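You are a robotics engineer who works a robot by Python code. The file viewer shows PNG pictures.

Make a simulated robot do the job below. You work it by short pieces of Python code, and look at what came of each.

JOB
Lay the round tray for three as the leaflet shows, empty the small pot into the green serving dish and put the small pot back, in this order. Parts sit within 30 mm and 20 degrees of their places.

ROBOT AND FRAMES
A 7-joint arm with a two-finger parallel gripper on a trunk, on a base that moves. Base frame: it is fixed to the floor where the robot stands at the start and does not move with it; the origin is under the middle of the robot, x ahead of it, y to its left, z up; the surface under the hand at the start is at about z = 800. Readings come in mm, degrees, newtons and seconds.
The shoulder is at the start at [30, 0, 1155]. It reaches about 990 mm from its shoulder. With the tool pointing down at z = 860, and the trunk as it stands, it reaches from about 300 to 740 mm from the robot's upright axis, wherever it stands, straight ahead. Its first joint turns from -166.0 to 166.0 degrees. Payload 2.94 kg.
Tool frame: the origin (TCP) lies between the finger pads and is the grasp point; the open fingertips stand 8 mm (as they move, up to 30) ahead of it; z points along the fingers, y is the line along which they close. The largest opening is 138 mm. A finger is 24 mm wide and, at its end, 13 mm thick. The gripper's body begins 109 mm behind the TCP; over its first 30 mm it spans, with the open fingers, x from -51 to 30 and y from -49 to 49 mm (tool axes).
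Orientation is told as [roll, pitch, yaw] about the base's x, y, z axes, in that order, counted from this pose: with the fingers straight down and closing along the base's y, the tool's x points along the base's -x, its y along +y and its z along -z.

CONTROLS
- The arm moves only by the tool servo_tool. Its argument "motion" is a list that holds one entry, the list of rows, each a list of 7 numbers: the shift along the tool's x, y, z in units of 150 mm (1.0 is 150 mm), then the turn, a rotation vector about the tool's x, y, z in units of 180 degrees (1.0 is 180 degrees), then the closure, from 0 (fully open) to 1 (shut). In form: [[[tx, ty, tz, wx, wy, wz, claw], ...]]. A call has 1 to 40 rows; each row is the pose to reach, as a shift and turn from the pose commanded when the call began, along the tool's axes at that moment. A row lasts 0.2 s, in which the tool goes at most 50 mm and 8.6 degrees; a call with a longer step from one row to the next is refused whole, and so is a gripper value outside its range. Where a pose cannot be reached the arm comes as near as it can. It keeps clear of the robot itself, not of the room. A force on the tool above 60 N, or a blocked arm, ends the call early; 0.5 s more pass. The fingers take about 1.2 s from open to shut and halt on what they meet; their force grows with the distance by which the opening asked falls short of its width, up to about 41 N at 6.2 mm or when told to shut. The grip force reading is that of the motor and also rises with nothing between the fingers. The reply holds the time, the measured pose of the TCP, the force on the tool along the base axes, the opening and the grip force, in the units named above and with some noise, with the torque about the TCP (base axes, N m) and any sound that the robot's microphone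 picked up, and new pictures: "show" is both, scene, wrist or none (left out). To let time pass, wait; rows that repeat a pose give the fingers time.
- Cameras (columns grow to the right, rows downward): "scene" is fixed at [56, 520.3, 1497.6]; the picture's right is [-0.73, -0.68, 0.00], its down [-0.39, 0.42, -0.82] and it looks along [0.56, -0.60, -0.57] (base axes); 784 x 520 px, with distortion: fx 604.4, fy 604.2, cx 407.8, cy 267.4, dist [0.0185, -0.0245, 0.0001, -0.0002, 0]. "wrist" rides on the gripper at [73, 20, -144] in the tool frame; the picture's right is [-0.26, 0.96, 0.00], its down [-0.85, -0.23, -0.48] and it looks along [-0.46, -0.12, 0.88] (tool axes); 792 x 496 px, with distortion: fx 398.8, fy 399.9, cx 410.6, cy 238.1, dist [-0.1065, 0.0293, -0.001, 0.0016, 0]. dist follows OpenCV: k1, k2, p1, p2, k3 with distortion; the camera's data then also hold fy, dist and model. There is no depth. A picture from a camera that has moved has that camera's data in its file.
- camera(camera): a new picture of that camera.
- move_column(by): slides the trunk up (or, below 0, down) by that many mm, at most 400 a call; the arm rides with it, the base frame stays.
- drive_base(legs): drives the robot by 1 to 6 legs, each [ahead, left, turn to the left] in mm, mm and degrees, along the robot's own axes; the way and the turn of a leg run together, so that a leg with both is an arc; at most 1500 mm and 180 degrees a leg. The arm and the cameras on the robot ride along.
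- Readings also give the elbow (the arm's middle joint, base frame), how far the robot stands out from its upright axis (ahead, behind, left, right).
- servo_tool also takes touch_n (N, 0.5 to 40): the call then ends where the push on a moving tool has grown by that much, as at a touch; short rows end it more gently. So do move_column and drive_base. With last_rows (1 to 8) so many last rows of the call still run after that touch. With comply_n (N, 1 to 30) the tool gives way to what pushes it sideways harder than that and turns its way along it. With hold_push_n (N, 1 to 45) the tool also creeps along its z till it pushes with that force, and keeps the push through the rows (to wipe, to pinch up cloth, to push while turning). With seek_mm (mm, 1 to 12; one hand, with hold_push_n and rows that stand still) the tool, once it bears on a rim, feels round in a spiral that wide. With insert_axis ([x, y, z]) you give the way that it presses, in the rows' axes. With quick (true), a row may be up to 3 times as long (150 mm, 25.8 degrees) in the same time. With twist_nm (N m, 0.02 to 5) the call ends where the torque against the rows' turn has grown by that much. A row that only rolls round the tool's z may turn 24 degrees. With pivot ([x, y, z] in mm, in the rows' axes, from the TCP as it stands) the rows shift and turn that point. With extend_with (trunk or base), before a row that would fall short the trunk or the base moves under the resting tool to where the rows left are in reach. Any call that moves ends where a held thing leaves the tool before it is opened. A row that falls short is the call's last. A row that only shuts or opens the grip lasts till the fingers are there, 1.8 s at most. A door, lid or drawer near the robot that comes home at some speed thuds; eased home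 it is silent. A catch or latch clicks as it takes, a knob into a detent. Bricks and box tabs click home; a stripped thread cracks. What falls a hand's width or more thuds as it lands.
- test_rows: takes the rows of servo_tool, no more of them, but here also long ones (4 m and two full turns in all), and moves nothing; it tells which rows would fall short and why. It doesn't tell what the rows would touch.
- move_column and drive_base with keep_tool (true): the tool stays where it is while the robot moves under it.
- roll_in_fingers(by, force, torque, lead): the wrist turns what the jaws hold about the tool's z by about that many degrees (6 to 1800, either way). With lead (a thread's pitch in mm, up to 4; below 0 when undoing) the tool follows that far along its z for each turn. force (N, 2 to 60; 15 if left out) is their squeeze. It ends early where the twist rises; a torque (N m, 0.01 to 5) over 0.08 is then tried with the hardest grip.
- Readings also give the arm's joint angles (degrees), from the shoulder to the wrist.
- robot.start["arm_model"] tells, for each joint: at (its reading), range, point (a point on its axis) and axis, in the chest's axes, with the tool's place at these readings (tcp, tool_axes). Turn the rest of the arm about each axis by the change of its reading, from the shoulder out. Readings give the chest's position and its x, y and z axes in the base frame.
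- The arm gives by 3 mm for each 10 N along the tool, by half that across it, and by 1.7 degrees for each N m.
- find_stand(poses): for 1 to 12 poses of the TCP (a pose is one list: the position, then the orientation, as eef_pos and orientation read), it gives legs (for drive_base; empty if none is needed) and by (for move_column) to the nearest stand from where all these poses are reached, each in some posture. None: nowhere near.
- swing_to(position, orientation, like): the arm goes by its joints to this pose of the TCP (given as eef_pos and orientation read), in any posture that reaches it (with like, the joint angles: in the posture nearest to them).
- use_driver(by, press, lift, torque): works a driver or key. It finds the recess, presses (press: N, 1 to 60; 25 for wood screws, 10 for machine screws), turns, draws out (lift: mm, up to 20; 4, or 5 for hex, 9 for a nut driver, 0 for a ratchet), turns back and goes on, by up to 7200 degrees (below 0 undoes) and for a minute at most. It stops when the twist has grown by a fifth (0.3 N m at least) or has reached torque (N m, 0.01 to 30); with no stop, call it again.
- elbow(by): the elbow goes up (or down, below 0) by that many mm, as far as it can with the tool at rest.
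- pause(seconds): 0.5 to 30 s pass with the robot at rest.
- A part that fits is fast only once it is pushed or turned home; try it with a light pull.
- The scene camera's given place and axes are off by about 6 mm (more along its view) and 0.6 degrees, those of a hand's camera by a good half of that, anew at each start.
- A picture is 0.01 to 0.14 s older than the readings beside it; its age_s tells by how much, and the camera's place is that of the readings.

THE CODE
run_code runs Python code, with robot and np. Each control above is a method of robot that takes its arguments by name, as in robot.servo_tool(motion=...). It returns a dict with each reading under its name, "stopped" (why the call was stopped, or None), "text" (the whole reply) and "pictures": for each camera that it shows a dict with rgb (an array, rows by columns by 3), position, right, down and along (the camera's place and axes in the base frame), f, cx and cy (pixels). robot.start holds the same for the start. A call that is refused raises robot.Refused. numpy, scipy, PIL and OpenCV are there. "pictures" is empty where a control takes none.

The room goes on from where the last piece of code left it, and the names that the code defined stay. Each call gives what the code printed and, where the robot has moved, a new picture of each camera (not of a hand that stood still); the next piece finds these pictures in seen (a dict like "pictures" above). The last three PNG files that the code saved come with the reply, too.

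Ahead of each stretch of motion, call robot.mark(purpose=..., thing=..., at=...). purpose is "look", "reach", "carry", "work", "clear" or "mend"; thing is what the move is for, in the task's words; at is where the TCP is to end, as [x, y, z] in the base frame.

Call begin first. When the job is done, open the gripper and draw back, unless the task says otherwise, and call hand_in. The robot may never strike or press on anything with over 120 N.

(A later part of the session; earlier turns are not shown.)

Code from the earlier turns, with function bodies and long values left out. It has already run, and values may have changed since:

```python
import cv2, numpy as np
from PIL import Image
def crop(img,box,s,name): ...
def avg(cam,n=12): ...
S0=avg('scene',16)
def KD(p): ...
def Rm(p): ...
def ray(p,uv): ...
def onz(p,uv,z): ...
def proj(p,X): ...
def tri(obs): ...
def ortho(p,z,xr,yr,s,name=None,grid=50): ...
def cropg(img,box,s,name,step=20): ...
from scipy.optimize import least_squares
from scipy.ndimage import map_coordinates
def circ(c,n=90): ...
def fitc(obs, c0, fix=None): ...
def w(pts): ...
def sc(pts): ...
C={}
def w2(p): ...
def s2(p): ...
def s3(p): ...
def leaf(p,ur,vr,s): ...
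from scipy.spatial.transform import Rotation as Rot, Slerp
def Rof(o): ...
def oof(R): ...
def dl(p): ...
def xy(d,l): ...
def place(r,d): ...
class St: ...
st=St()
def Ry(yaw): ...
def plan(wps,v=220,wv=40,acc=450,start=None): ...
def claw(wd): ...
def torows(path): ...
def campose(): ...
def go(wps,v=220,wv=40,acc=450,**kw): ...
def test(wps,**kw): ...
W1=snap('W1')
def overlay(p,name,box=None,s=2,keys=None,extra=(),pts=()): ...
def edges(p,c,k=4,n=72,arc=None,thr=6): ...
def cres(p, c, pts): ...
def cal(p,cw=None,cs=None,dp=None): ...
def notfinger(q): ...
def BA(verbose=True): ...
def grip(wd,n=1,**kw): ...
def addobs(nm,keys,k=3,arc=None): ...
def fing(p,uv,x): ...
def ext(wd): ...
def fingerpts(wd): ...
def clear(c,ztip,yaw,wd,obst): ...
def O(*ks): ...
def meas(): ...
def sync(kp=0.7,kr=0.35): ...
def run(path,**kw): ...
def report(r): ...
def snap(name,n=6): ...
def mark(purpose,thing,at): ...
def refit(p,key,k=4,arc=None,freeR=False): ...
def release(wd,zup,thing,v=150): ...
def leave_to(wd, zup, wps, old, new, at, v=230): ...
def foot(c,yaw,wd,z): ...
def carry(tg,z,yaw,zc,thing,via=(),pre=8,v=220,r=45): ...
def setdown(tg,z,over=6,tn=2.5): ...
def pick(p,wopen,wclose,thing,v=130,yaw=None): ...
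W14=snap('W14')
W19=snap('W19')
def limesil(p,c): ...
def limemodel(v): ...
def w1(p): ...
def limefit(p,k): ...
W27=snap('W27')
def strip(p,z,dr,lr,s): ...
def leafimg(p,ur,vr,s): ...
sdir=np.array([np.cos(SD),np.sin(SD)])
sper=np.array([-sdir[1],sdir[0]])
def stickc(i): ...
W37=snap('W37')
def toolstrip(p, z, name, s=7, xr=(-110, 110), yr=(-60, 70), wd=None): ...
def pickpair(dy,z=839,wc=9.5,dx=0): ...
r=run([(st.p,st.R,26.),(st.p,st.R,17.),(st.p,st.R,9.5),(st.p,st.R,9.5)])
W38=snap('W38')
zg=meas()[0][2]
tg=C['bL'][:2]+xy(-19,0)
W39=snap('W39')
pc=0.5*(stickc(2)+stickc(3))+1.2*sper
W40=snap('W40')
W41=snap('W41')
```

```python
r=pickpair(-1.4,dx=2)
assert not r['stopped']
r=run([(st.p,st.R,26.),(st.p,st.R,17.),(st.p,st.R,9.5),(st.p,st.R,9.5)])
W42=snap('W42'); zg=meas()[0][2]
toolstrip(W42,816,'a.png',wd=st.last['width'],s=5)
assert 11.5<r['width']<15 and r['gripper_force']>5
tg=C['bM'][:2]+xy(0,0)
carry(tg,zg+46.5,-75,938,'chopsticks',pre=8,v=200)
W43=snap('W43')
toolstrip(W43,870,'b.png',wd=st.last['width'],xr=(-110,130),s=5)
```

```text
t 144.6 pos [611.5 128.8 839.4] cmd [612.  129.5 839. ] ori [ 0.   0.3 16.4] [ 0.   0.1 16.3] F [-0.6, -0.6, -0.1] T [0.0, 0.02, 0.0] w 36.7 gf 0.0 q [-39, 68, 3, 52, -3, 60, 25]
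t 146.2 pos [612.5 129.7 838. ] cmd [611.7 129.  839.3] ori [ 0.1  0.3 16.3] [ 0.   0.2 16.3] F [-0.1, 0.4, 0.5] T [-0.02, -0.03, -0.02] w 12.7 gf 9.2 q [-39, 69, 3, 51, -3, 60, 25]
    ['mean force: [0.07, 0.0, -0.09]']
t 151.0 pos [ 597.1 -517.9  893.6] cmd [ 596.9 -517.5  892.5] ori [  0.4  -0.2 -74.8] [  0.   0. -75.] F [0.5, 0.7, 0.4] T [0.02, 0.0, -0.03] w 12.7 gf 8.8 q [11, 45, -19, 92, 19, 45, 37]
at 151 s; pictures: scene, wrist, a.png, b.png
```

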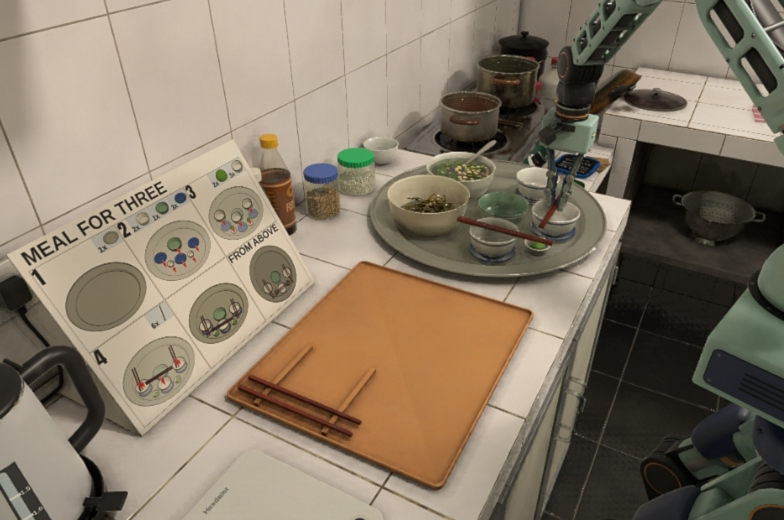

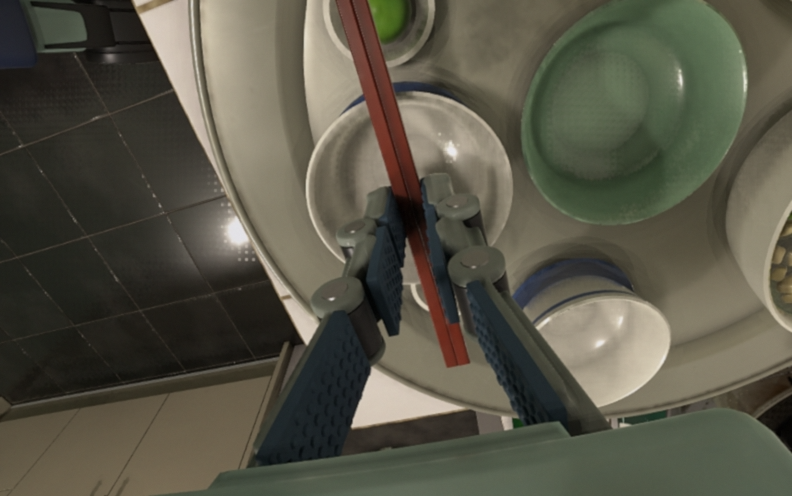

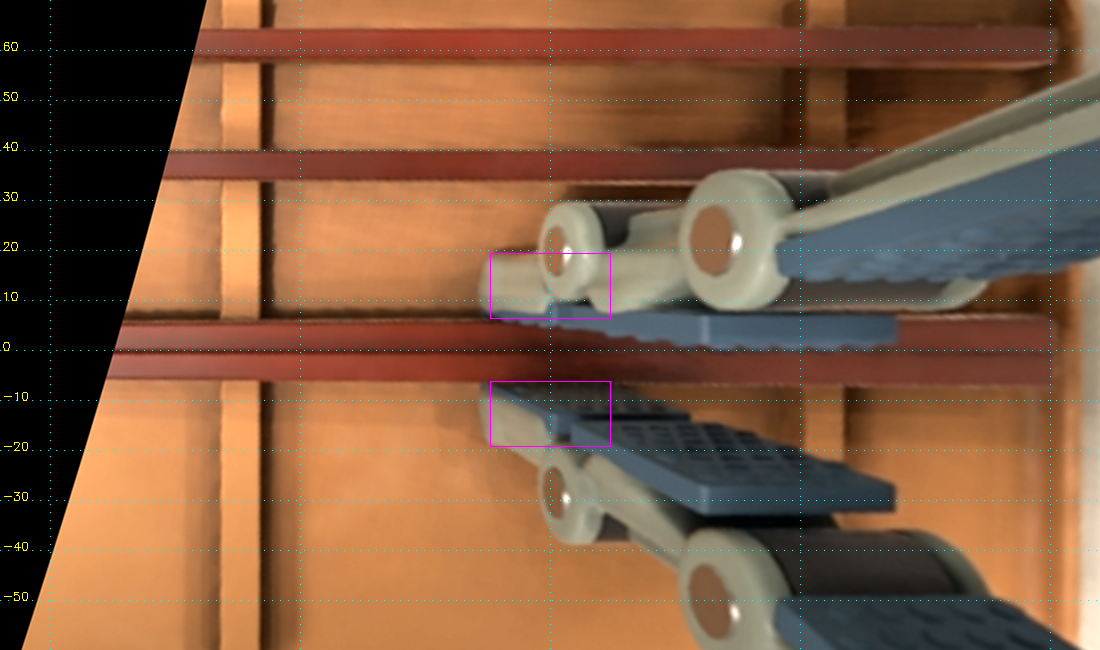

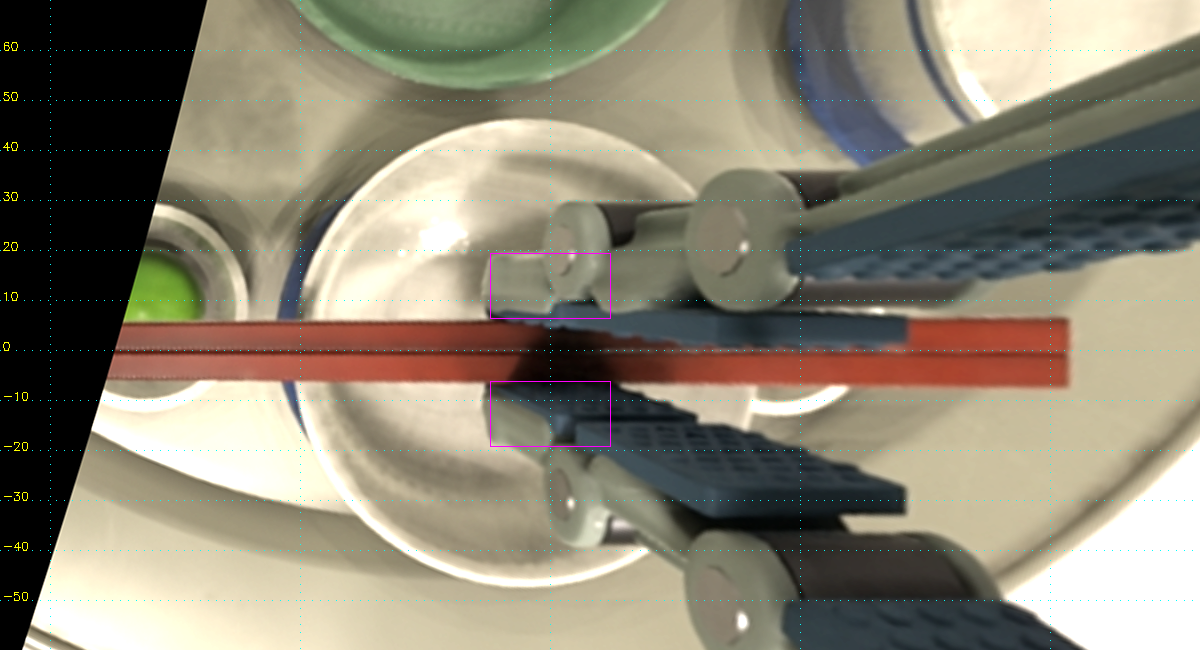

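```python
setdown(tg,zg+46.5,over=4,tn=1.5)
print('rise',st.p[2]-zg)
pc=0.5*(stickc(4)+stickc(5))+0.5*sper+1.5*sdir
mark('clear','chopsticks',st.p); grip(26)
W44=snap('W44')
mark('reach','chopsticks',[pc[0],pc[1],839])
go([dict(p=[st.p[0],st.p[1],935],r=30,v=150),dict(p=[pc[0],pc[1]-10,925],yaw=16.3,w=38,r=45),dict(p=[pc[0],pc[1],859],v=150)],v=230)
W45=snap('W45')
toolstrip(W45,816,'a.png',wd=st.last['width'])
Image.fromarray(W44['rgb']).save('b.png')
```

```text
t 152.5 pos [ 597.6 -518.2  884.3] cmd [ 597.6 -518.2  884.3] ori [  0.5  -0.2 -74.8] [  0.2  -0.1 -74.9] F [-0.9, 0.4, 0.9] T [-0.04, 0.03, -0.01] w 12.7 gf 8.9 q [11, 46, -18, 92, 19, 44, 37]
    ["stopped in row 4: the force on the tool changed by as much as was asked; the commanded pose now lies on the row's line, as far along as the tool got"]
rise 46.28472792533296
t 153.1 pos [ 597.5 -518.1  884.3] cmd [ 597.6 -518.2  884.3] ori [  0.5  -0.2 -74.8] [  0.2  -0.1 -74.9] F [0.2, -0.1, 0.6] T [-0.02, 0.0, 0.0] w 25.8 gf 0.0 q [11, 46, -18, 92, 19, 44, 37]
    ['mean force: [-0.1, -0.38, -0.13]']
t 157.7 pos [598.9 176.2 859.1] cmd [599.6 176.2 859. ] ori [ 0.2  0.3 16.2] [ 0.   0.  16.3] F [0.7, 0.2, 0.2] T [0.01, 0.03, -0.01] w 37.8 gf 0.1 q [-42, 72, 4, 41, -3, 67, 28]
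at 158 s; pictures: scene, wrist, a.png, b.png
```

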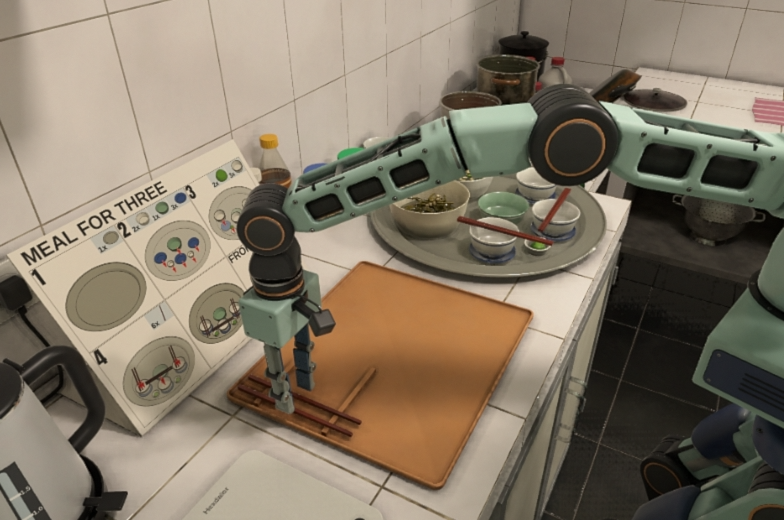

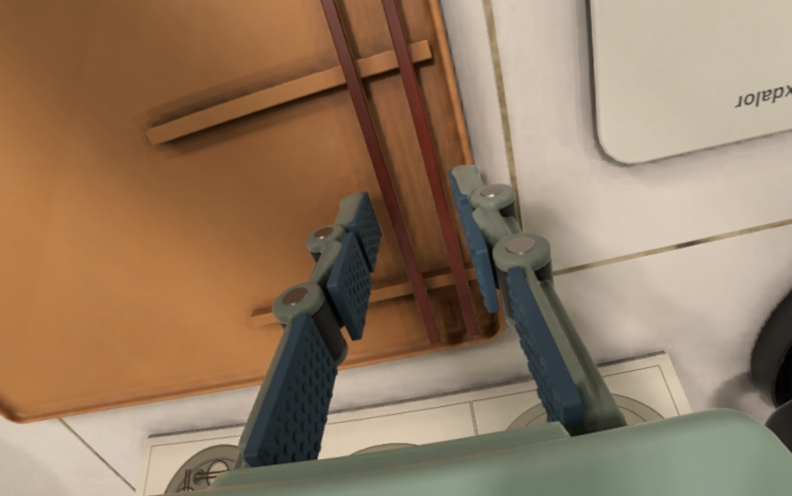

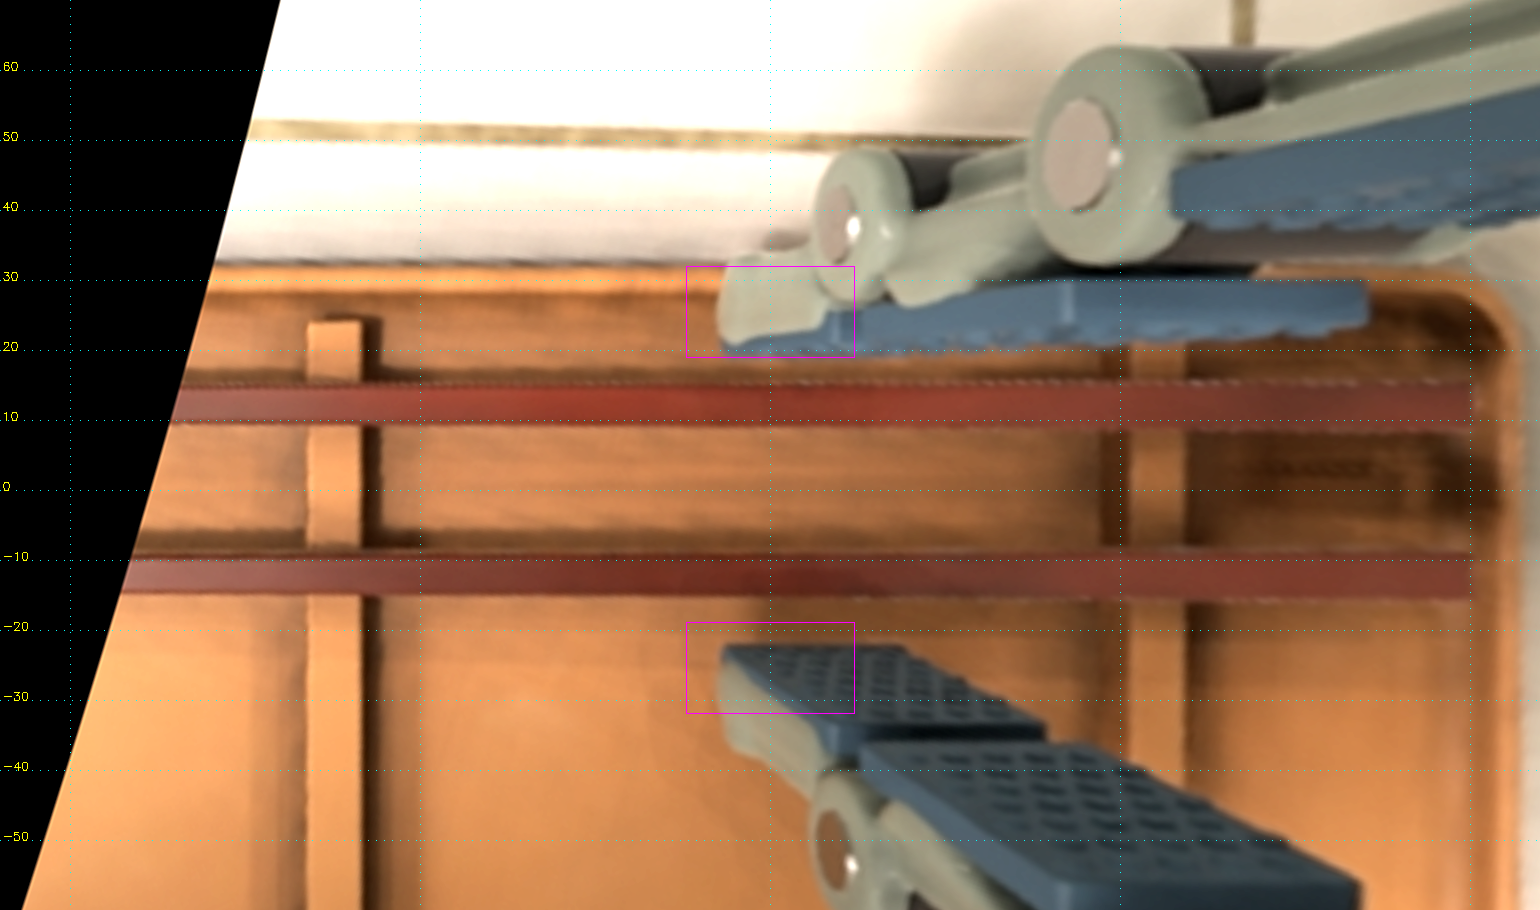

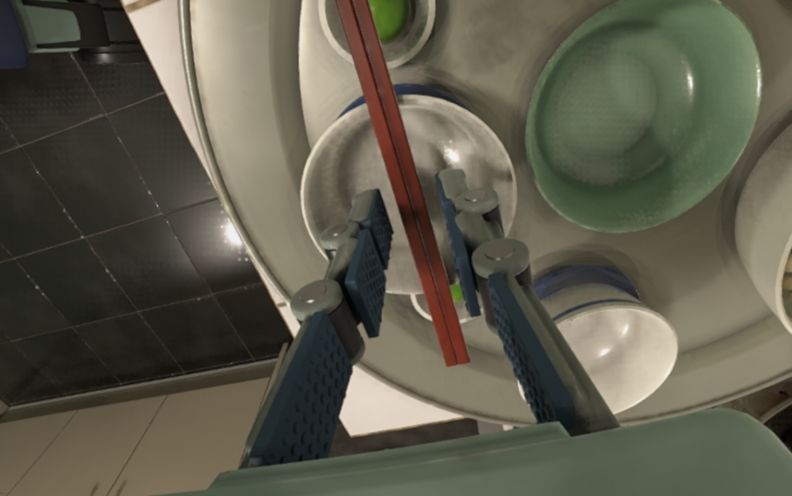

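```python
def prof(p,z,a=-40,yr=(15,45)):
    B=np.arange(*yr,0.5); base=W45['tcp'][:2]
    X=np.array([[[*(base+aa*sdir+b*sper),z] for b in B] for aa in np.arange(a-8,a+8)]); uv=proj(cal(p),X)
    im=p['f32']; return B,np.array([map_coordinates(im[...,c],[uv[...,1],uv[...,0]],order=1).mean(0) for c in range(3)]).T
for z in (806,808,810,812,814):
    out=[]
    for p in (W45,W41,W37,W38,W14,W1):
        B,v=prof(p,z); bl=v[:,2]; gq=np.gradient(bl); j=gq.argmax(); out.append(B[j])
    print(z,out)
cropg(W38['rgb'],(600,150,720,350),6,'a.png',10)
```

```text
806 [np.float64(34.0), np.float64(34.0), np.float64(35.5), np.float64(35.5), np.float64(30.5), np.float64(30.0)]
808 [np.float64(33.5), np.float64(33.5), np.float64(34.5), np.float64(34.5), np.float64(30.0), np.float64(29.5)]
810 [np.float64(33.5), np.float64(33.0), np.float64(33.0), np.float64(33.0), np.float64(29.5), np.float64(28.5)]
812 [np.float64(33.5), np.float64(32.0), np.float64(32.0), np.float64(31.5), np.float64(29.5), np.float64(28.0)]
814 [np.float64(33.0), np.float64(31.5), np.float64(31.0), np.float64(30.5), np.float64(29.0), np.float64(27.5)]
at 158 s; pictures: a.png
```

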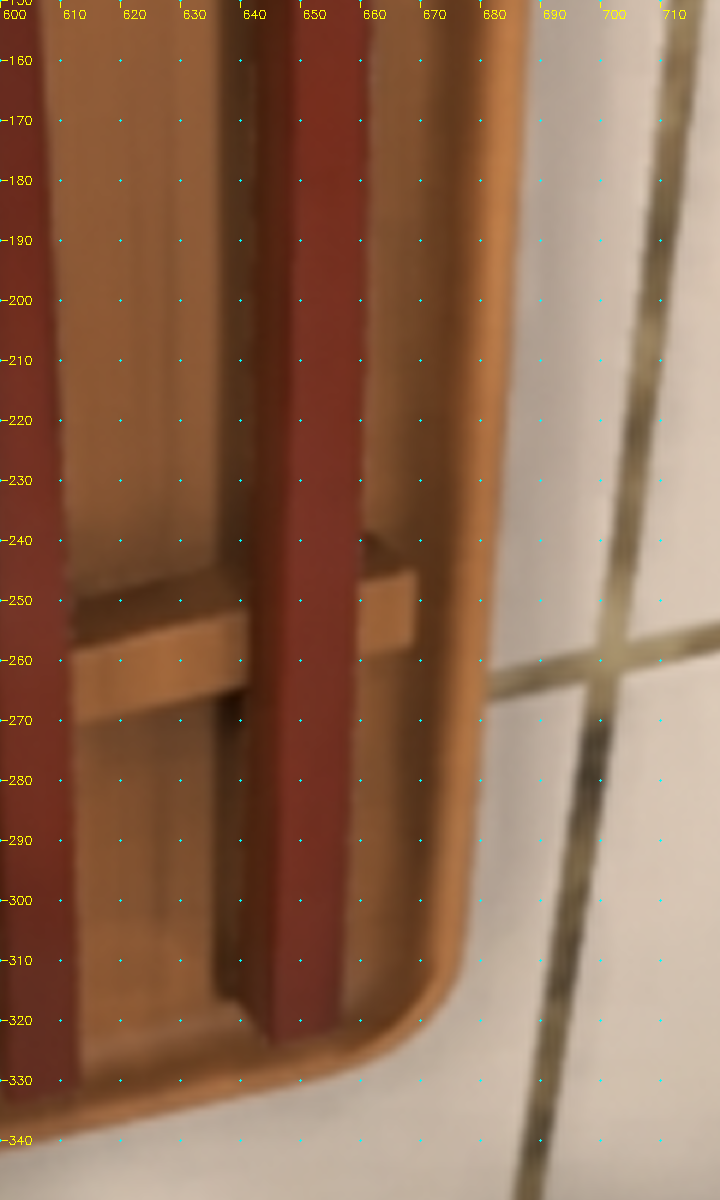

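```python
r=pickpair(-0.8,z=842.5,dx=0)
p0=st.p.copy(); p1=p0.copy(); p1[2]=839.3
r=run([(p0,st.R,29.),(p0,st.R,29.),(p1,st.R,25.),(p1,st.R,17.),(p1,st.R,9.5),(p1,st.R,9.5)])
W46=snap('W46'); zg=meas()[0][2]
toolstrip(W46,816,'a.png',wd=st.last['width'],s=5)
```

```text
t 158.9 pos [599.9 176.4 842.5] cmd [599.2 175.5 842.5] ori [ 0.3  0.2 16.3] [ 0.1  0.1 16.3] F [0.6, -0.6, -0.7] T [0.04, 0.01, -0.01] w 37.8 gf 0.1 q [-42, 74, 4, 40, -3, 66, 28]
t 160.9 pos [600.2 176.5 839.4] cmd [599.7 176.1 839.3] ori [ 0.3  0.1 16.2] [ 0.1  0.1 16.3] F [0.1, 0.5, -0.3] T [0.03, -0.01, 0.0] w 12.6 gf 11.5 q [-42, 74, 3, 40, -3, 66, 28]
    ['mean force: [0.21, -0.32, -0.12]']
at 161 s; pictures: scene, wrist, a.png
```

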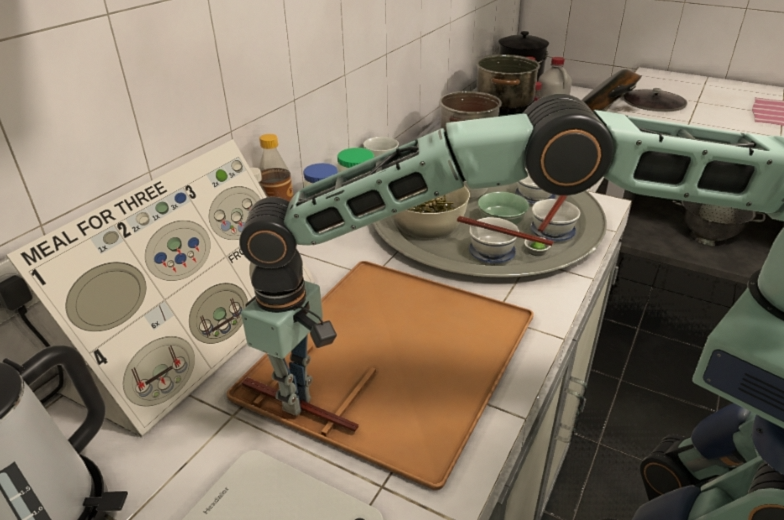

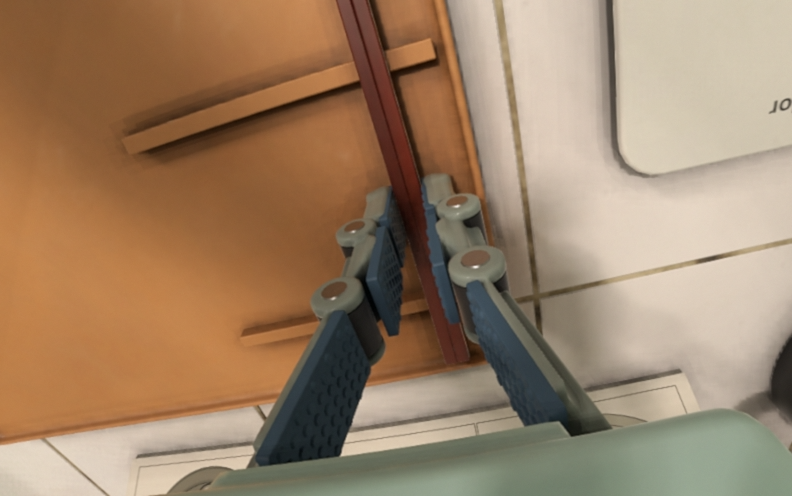

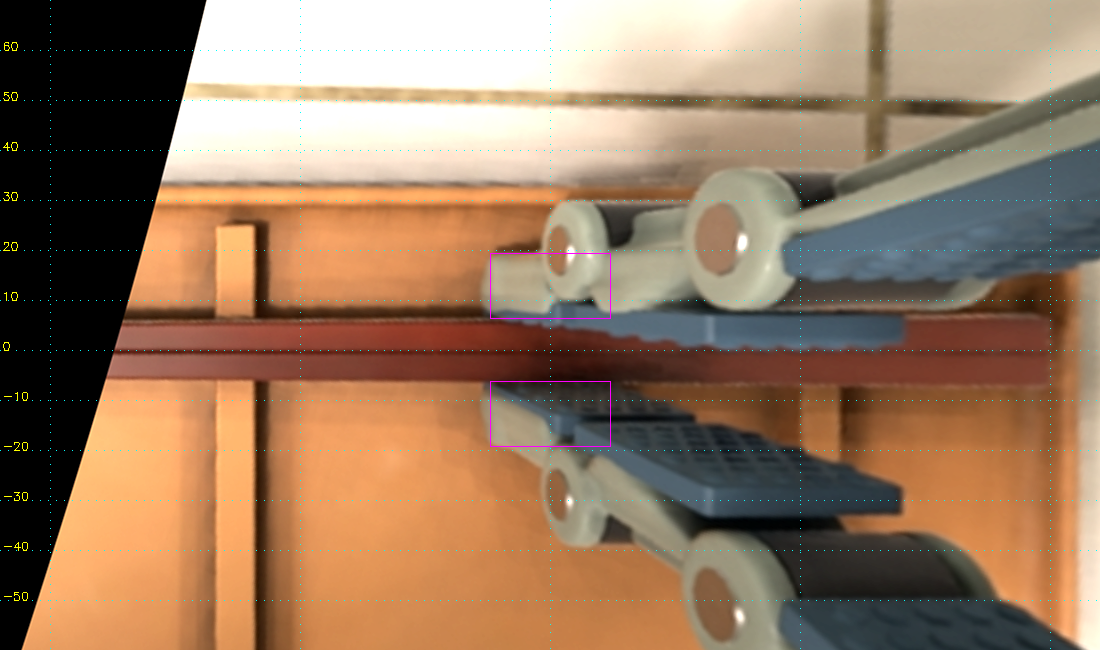

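```python
tg=C['bR'][:2]+xy(-13,0)
carry(tg,zg+46,15,938,'chopsticks',pre=8,v=220)
W47=snap('W47')
setdown(tg,zg+46,over=4,tn=1.5)
print('rise',st.p[2]-zg)
W48=snap('W48')
S1p=avg('scene',12); S1p['name']='S1'
cropg(S1p['rgb'],(400,20,720,220),4.5,'a.png')
cropg(W47['rgb'],(0,200,400,496),3.5,'b.png')
```

```text
t 166.2 pos [ 700.8 -631.   894.8] cmd [ 700.5 -630.2  893.4] ori [-0.2 -0.1 14.9] [ 0.  0. 15.] F [-0.5, -0.3, -0.8] T [0.02, 0.0, -0.02] w 12.6 gf 11.6 q [29, 68, 1, 44, -2, 68, -43]
t 167.6 pos [ 700.4 -630.   886.4] cmd [ 700.4 -630.   886.4] ori [-0.2 -0.2 14.9] [-0.1 -0.1 15. ] F [-0.2, -0.6, -0.4] T [0.02, 0.01, 0.0] w 12.6 gf 11.5 q [29, 68, 1, 44, -2, 68, -43]
    ["stopped in row 4: the force on the tool changed by as much as was asked; the commanded pose now lies on the row's line, as far along as the tool got"]
rise 47.04464692303782
at 168 s; pictures: scene, wrist, a.png, b.png
```

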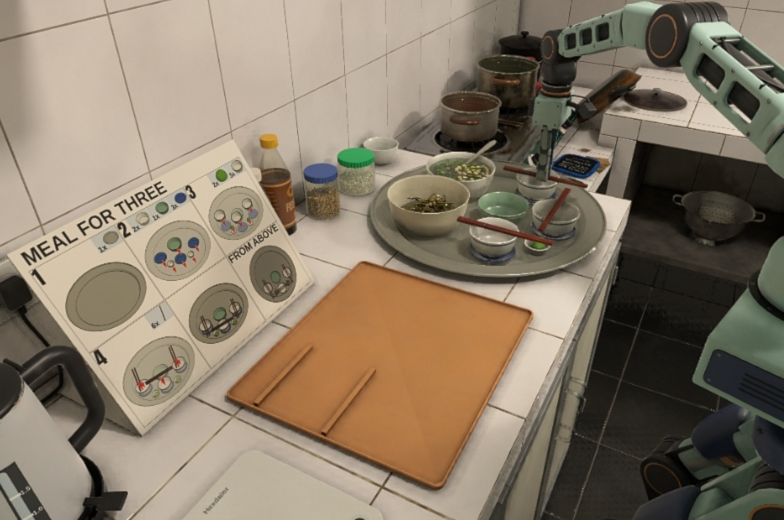

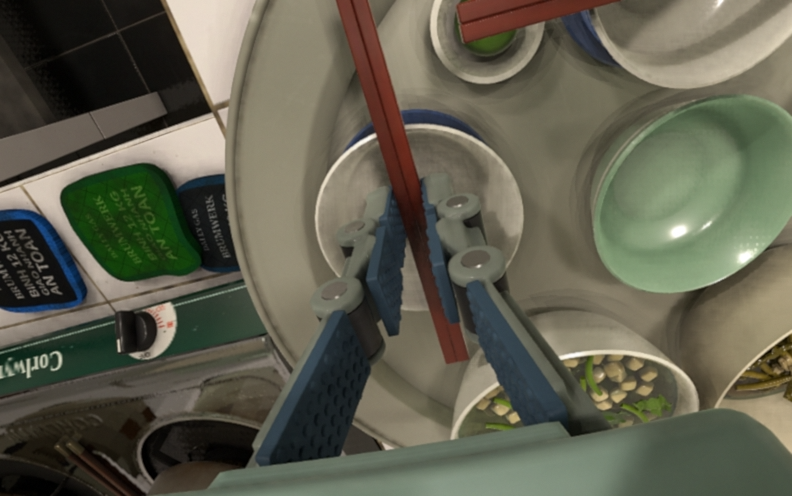

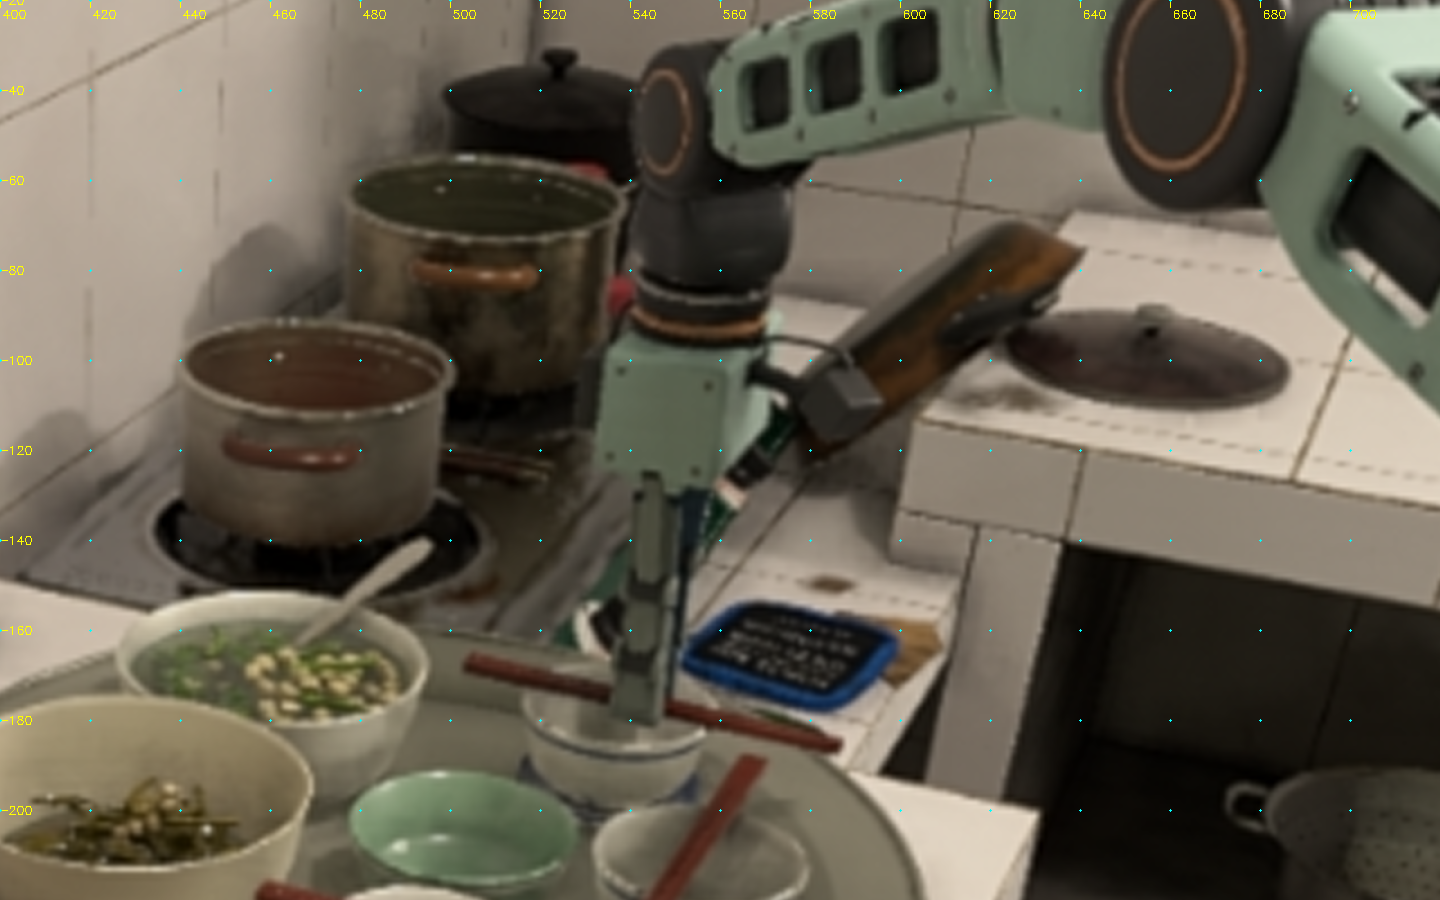

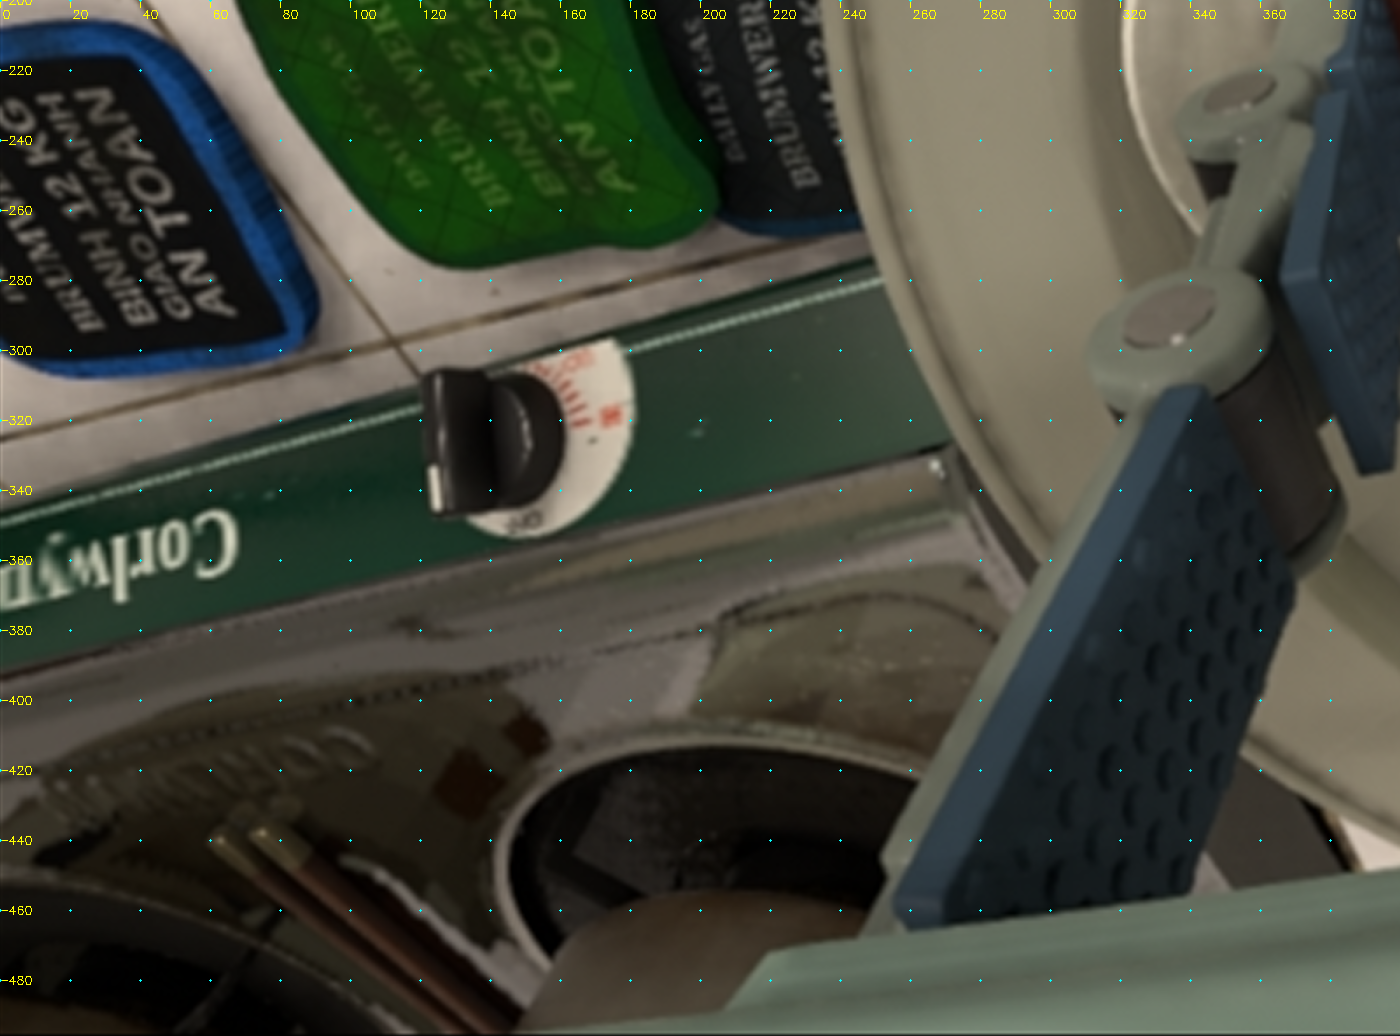

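```python
def w47(p): return np.array(p)/3.5+[0,200]
b=cal(S0); a=cal(W47)
for nm,u,v in(('tip far',(220,843),(858,725)),('tip near',(262,833),(848,742))):
    X,e=tri([(a,w47(u)),(b,s3(v))]); print(nm,X.round(),dl(X).round(),e)
ring,e=fitc([(a,w47([(497,860),(600,738),(750,720),(900,755),(540,970)])),(b,s3([(228,825),(762,835),(300,890),(600,935),(700,900),(690,765)]))],(1130,-900,760,110)); print('ring',ring.round(),dl(ring).round(),e)
for z in (860,870,880,890,900,910):
    c0=onz(b,s3((492,575)),z)
    c,e=fitc([(b,s3([(277,570),(480,495),(708,575),(500,655),(350,630),(640,635)]))],(c0[0],c0[1],z,90),fix=[2]); print('pot',c.round(),dl(c).round(),round(e,2))
# low shelf and side table
print('pad',[(X.round(),dl(X).round(),e) for X,e in [tri([(cal(W48),(87,297)),(cal(S1p),(400+683/4.5,20+665/4.5))])]])
Image.fromarray(np.hstack([cropg(W19['rgb'],(0,230,400,496),3,None),])).save('a.png')
cropg(S0['rgb'],(560,40,784,380),4,'b.png')
cropg(W27['rgb'],(0,0,260,300),4,'c.png')
```

```text
tip far [ 1010. -1017.   793.] [  712. -1244.] [array([ 1.1, -1.9]), array([-0.1, -0.7])]
tip near [ 1003. -1000.   793.] [  710. -1225.] [array([ 1.3, -2.4]), array([-0.1, -0.8])]
ring [1067. -834.  785.  112.] [  814. -1082.] 0.9487249952703578
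pot [1128. -903.  860.   92.] [  856. -1164.] 0.36
pot [1111. -880.  870.   91.] [  846. -1138.] 0.36
pot [1094. -858.  880.   90.] [  835. -1112.] 0.36
pot [1078. -836.  890.   88.] [  825. -1086.] 0.36
pot [1061. -813.  900.   87.] [  814. -1060.] 0.36
pot [1044. -791.  910.   85.] [  804. -1034.] 0.36
pad [(array([ 881., -998.,  694.]), array([  592., -1192.]), [array([-0.7, -2. ]), array([-0.7, -0.4])])]
at 168 s; pictures: a.png, b.png, c.png
```

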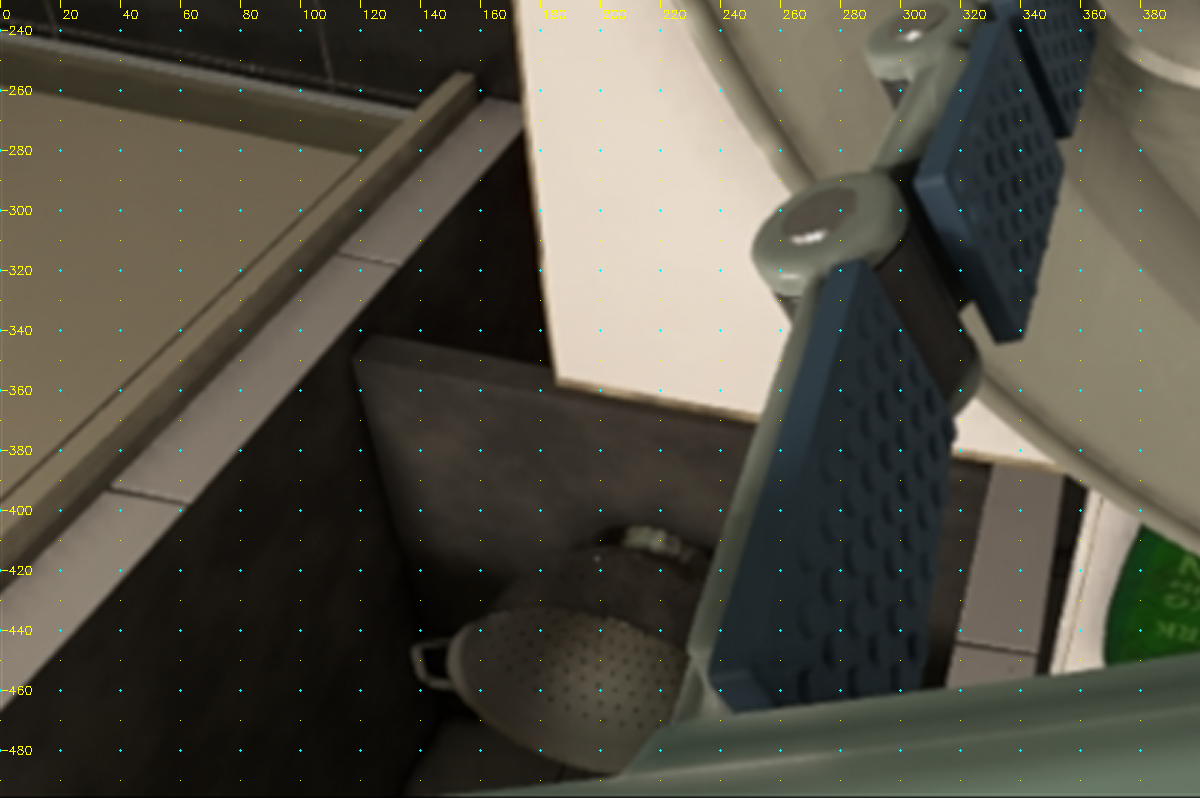

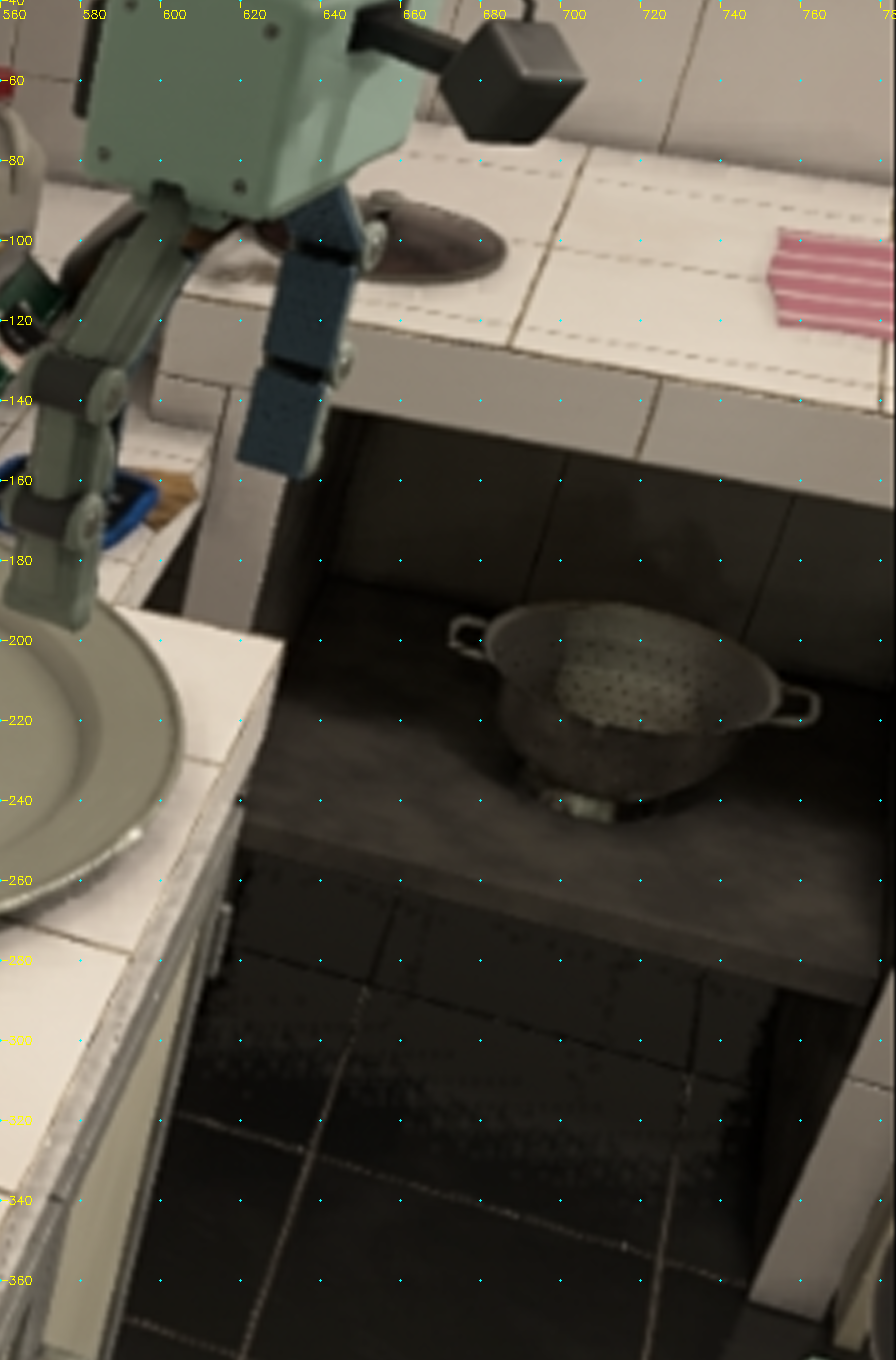

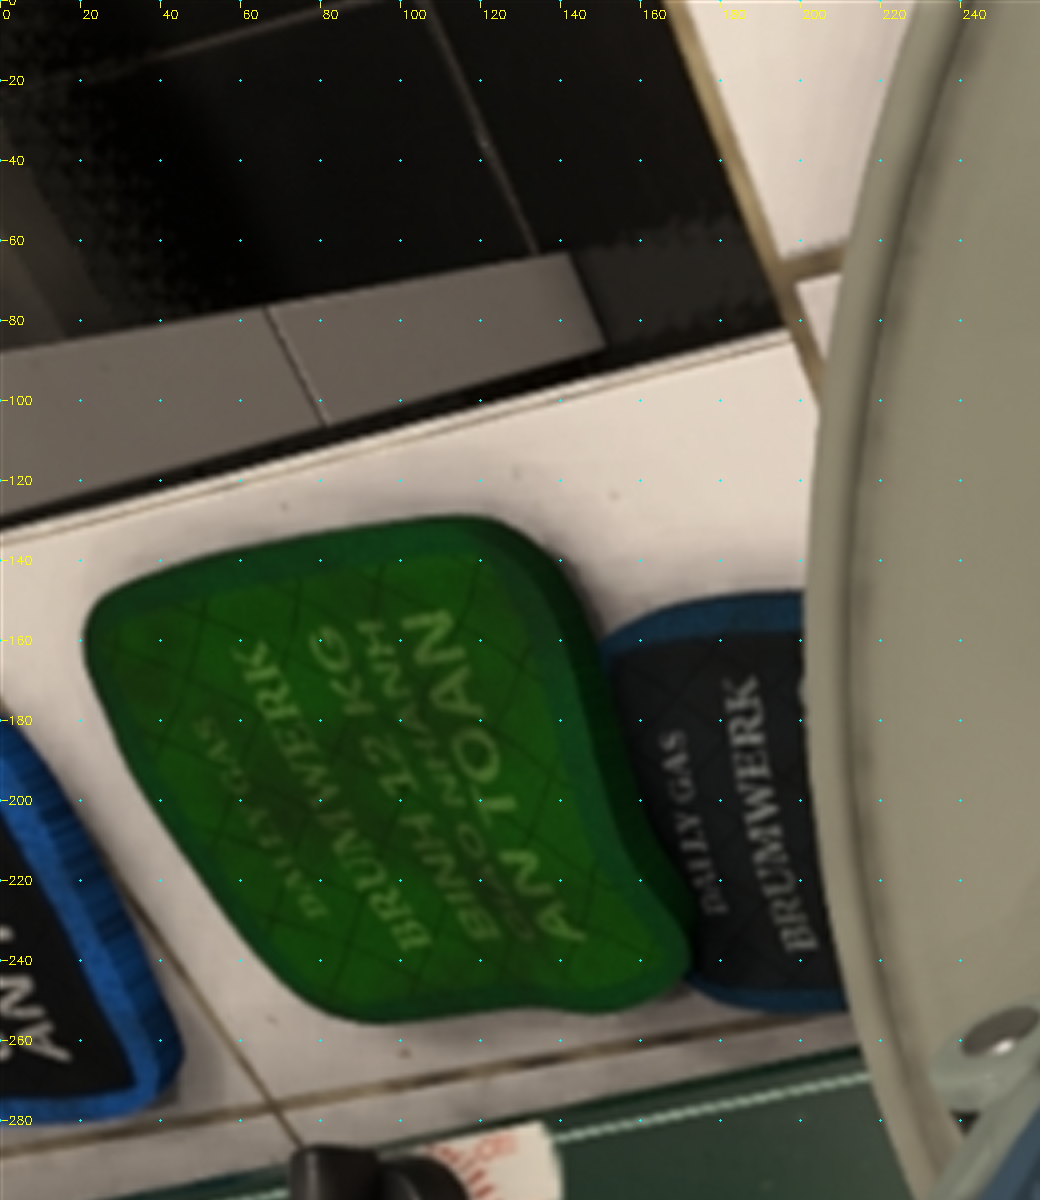

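```python
b=cal(S0)
print('leg foot',dl(onz(b,(747,365),0)),dl(onz(b,(765,370),0)),'door',dl(onz(b,(768,377),0)))
X,e=tri([(b,(747,365)),(cal(W19),(172,274))]); print(X,dl(X),e)
X,e=tri([(b,(708,241)),(cal(W19),(215,410))]); print('colander foot',X,dl(X),e)
for z in (780,800,850): print('table edge',z,dl(onz(b,(601,113),z)),dl(onz(b,(781,143),z)))
print('shelf edge',[dl(x).round() for x in onz(cal(W27),[(0,132),(195,82)],688)],'its end',dl(onz(b,(612,148),688)))
print('plinth',[dl(x).round() for x in onz(cal(W27),[(0,88),(142,63)],0)])
AM=robot.start['arm_model']; AP=np.array(AM['point']); AA=np.array(AM['axis']); AA/=np.linalg.norm(AA,axis=1)[:,None]; Q0=np.array(AM['at']); QR=np.array(AM['range'])
def fk(q,chest):
    R=np.eye(3); t=np.zeros(3); pts=[]
    for i in range(7):
        pts.append(R@AP[i]+t+chest)
        Ri=Rot.from_rotvec(AA[i]*np.radians(q[i]-Q0[i])).as_matrix()
        t=t+R@(AP[i]-Ri@AP[i]); R=R@Ri
    return R@np.array(AM['tcp'])+t+chest,R@np.array(AM['tool_axes']).T,np.array(pts)
print(fk(st.last['joint angles'],np.array(st.last['chest position']))[0],st.last['eef_pos'],dl(st.last['chest position']))
def ik(p,R,q0,chest):
    def f(q):
        a,Rq,_=fk(q,chest); return np.r_[a-p,Rot.from_matrix(Rq@R.T).as_rotvec()*300,(q-q0)*0.02]
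    s=least_squares(f,np.clip(q0,QR[:,0]+1,QR[:,1]-1),bounds=(QR[:,0],QR[:,1])); return s.x,np.linalg.norm(s.fun[:6])
def pourpose(th,lip,az,Rp=88,dep=25):
    # az: heading of the pour (deg, base); the hand holds the rim opposite the lip, pot on the tool's -y side
    u=np.array([np.cos(np.radians(az)),np.sin(np.radians(az)),0]); ax=np.cross([0,0,1],u)
    Rt=Rot.from_rotvec(ax*np.radians(th)).as_matrix()
    return np.array(lip)+Rt@(-2*Rp*u+[0,0,-dep]),Rt@Ry(az+90)
G=C['green'][:2]
for dd,lb in((25,-1000),(30,-1050),(40,-1100)):
    ch=np.array([*xy(dd,lb),1155]); q=np.array([-15,60,0,50,0,65,-90.])
    q,e=ik(np.array([*xy(732,-1070),865]),Ry(105),q,ch); print(dd,lb,'grasp',q.round(),round(e,1))
    q,e=ik(np.array([*xy(730,-1070),990]),Ry(105),q,ch); print('  lift',q.round(),round(e,1))
    q,e=ik(np.array([*xy(600,-750),1000]),Ry(40),q,ch); print('  via',q.round(),round(e,1))
    for th in (40,60,80,100,115,130):
        p,R=pourpose(th,[*(G+xy(0,25)),max(880,875+95*np.cos(np.radians(th)))],-75); q,e=ik(p,R,q,ch); P=fk(q,ch)[2]
        print('  ',th,q.round(),round(e,1),'wrist',dl(P[5]).round(),P[5][2].round(),'elbow',dl(P[3]).round(),P[3][2].round())
```

```text
leg foot [ -136.65378964 -1435.73899801] [ -193.39094334 -1438.44850474] door [ -203.96808429 -1406.01130123]
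[  235.35144389 -1453.73944494    -7.00886684] [ -148.92341706 -1465.11791053] [array([ 3.7, -2.6]), array([ 4.1, -3.2])]
colander foot [  524.02100879 -1566.24483126   320.10373317] [  100.79143429 -1648.50294992] [array([-0.6,  0.7]), array([-0.7,  1. ])]
table edge 780 [  527.08740621 -1478.24868236] [    7.73101766 -1489.00345825]
table edge 800 [  517.71863051 -1423.39956023] [   12.87792985 -1433.85374682]
table edge 850 [  494.29669125 -1286.27675489] [   25.74521035 -1295.97946825]
shelf edge [array([  457., -1150.]), array([ 458., -954.])] its end [  464.54128994 -1436.77647456]
plinth [array([  367., -1851.]), array([  397., -1439.])]
[ 700.07007079 -628.75483758  885.49348407] [700.2, -629.6, 885.3] [  -8.59217055 -306.00298137]
25 -1000 grasp [-10.  69.   0.  46.  -0.  65. -95.] 0.0
  lift [-10.  60.   0.  42.  -0.  78. -95.] 0.0
  via [-48.  44. -14.  72.  10.  65.  -6.] 0.0
   40 [-49.  48.   3.  69.  42.  47.  11.] 0.0 wrist [ 556. -647.] 1250.0 elbow [ 293. -845.] 1373.0
   60 [-30.  45.  18.  86.  69.  43. -25.] 0.0 wrist [ 556. -749.] 1198.0 elbow [ 318. -925.] 1388.0
   80 [-15.  52.  26.  94.  86.  56. -54.] 0.0 wrist [ 556. -836.] 1108.0 elbow [ 356. -990.] 1352.0
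   100 [ -6.  64.  29.  94.  87.  74. -66.] 0.0 wrist [ 556. -897.] 1010.0 elbow [  390. -1044.] 1283.0
   115 [ -2.  76.  31.  89.  85.  87. -70.] 0.0 wrist [ 556. -922.] 935.0 elbow [  405. -1070.] 1216.0
   130 [ -1.  88.  33.  79.  82. 100. -70.] 0.0 wrist [ 556. -926.] 856.0 elbow [  408. -1077.] 1137.0
30 -1050 grasp [-14.  67.   0.  49.  -0.  63. -91.] 0.0
  lift [-14.  58.   0.  46.  -0.  76. -91.] 0.0
  via [-52.  48. -13.  66.  10.  68.  -1.] 0.0
   40 [-53.  53.   3.  59.  39.  48.  18.] 0.0 wrist [ 556. -647.] 1250.0 elbow [ 299. -867.] 1347.0
   60 [-33.  48.  22.  80.  64.  38. -19.] 0.0 wrist [ 556. -749.] 1198.0 elbow [ 330. -956.] 1371.0
   80 [-17.  55.  32.  91.  86.  49. -53.] 0.0 wrist [ 556. -836.] 1108.0 elbow [  370. -1028.] 1336.0
   100 [ -7.  68.  36.  92.  88.  66. -68.] 0.0 wrist [ 556. -897.] 1010.0 elbow [  402. -1083.] 1266.0
   115 [ -4.  79.  37.  87.  84.  80. -72.] 0.0 wrist [ 556. -922.] 935.0 elbow [  415. -1107.] 1198.0
   130 [ -3.  91.  38.  78.  81.  94. -72.] 0.0 wrist [ 556. -926.] 856.0 elbow [  415. -1109.] 1121.0
40 -1100 grasp [-18.  65.  -0.  54.   0.  61. -87.] 0.0
  lift [-18.  56.  -0.  51.   0.  73. -87.] 0.0
  via [-55.  51. -12.  59.  10.  71.   4.] 0.0
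   40 [-58.  58.   2.  48.  35.  50.  26.] 0.0 wrist [ 556. -647.] 1250.0 elbow [ 307. -887.] 1314.0
   60 [-36.  52.  27.  75.  57.  33. -12.] 0.0 wrist [ 556. -749.] 1198.0 elbow [ 346. -986.] 1352.0
   80 [-17.  61.  42.  88.  82.  39. -53.] 0.0 wrist [ 556. -836.] 1108.0 elbow [  394. -1075.] 1309.0
   100 [ -7.  74.  46.  90.  84.  56. -69.] 0.0 wrist [ 556. -897.] 1010.0 elbow [  421. -1134.] 1233.0
   115 [ -4.  85.  47.  86.  80.  70. -73.] 0.0 wrist [ 556. -922.] 935.0 elbow [  427. -1154.] 1165.0
   130 [ -4.  97.  48.  77.  76.  85. -73.] 0.0 wrist [ 556. -926.] 856.0 elbow [  422. -1150.] 1091.0
at 168 s; pictures: none, as the robot has not moved
```

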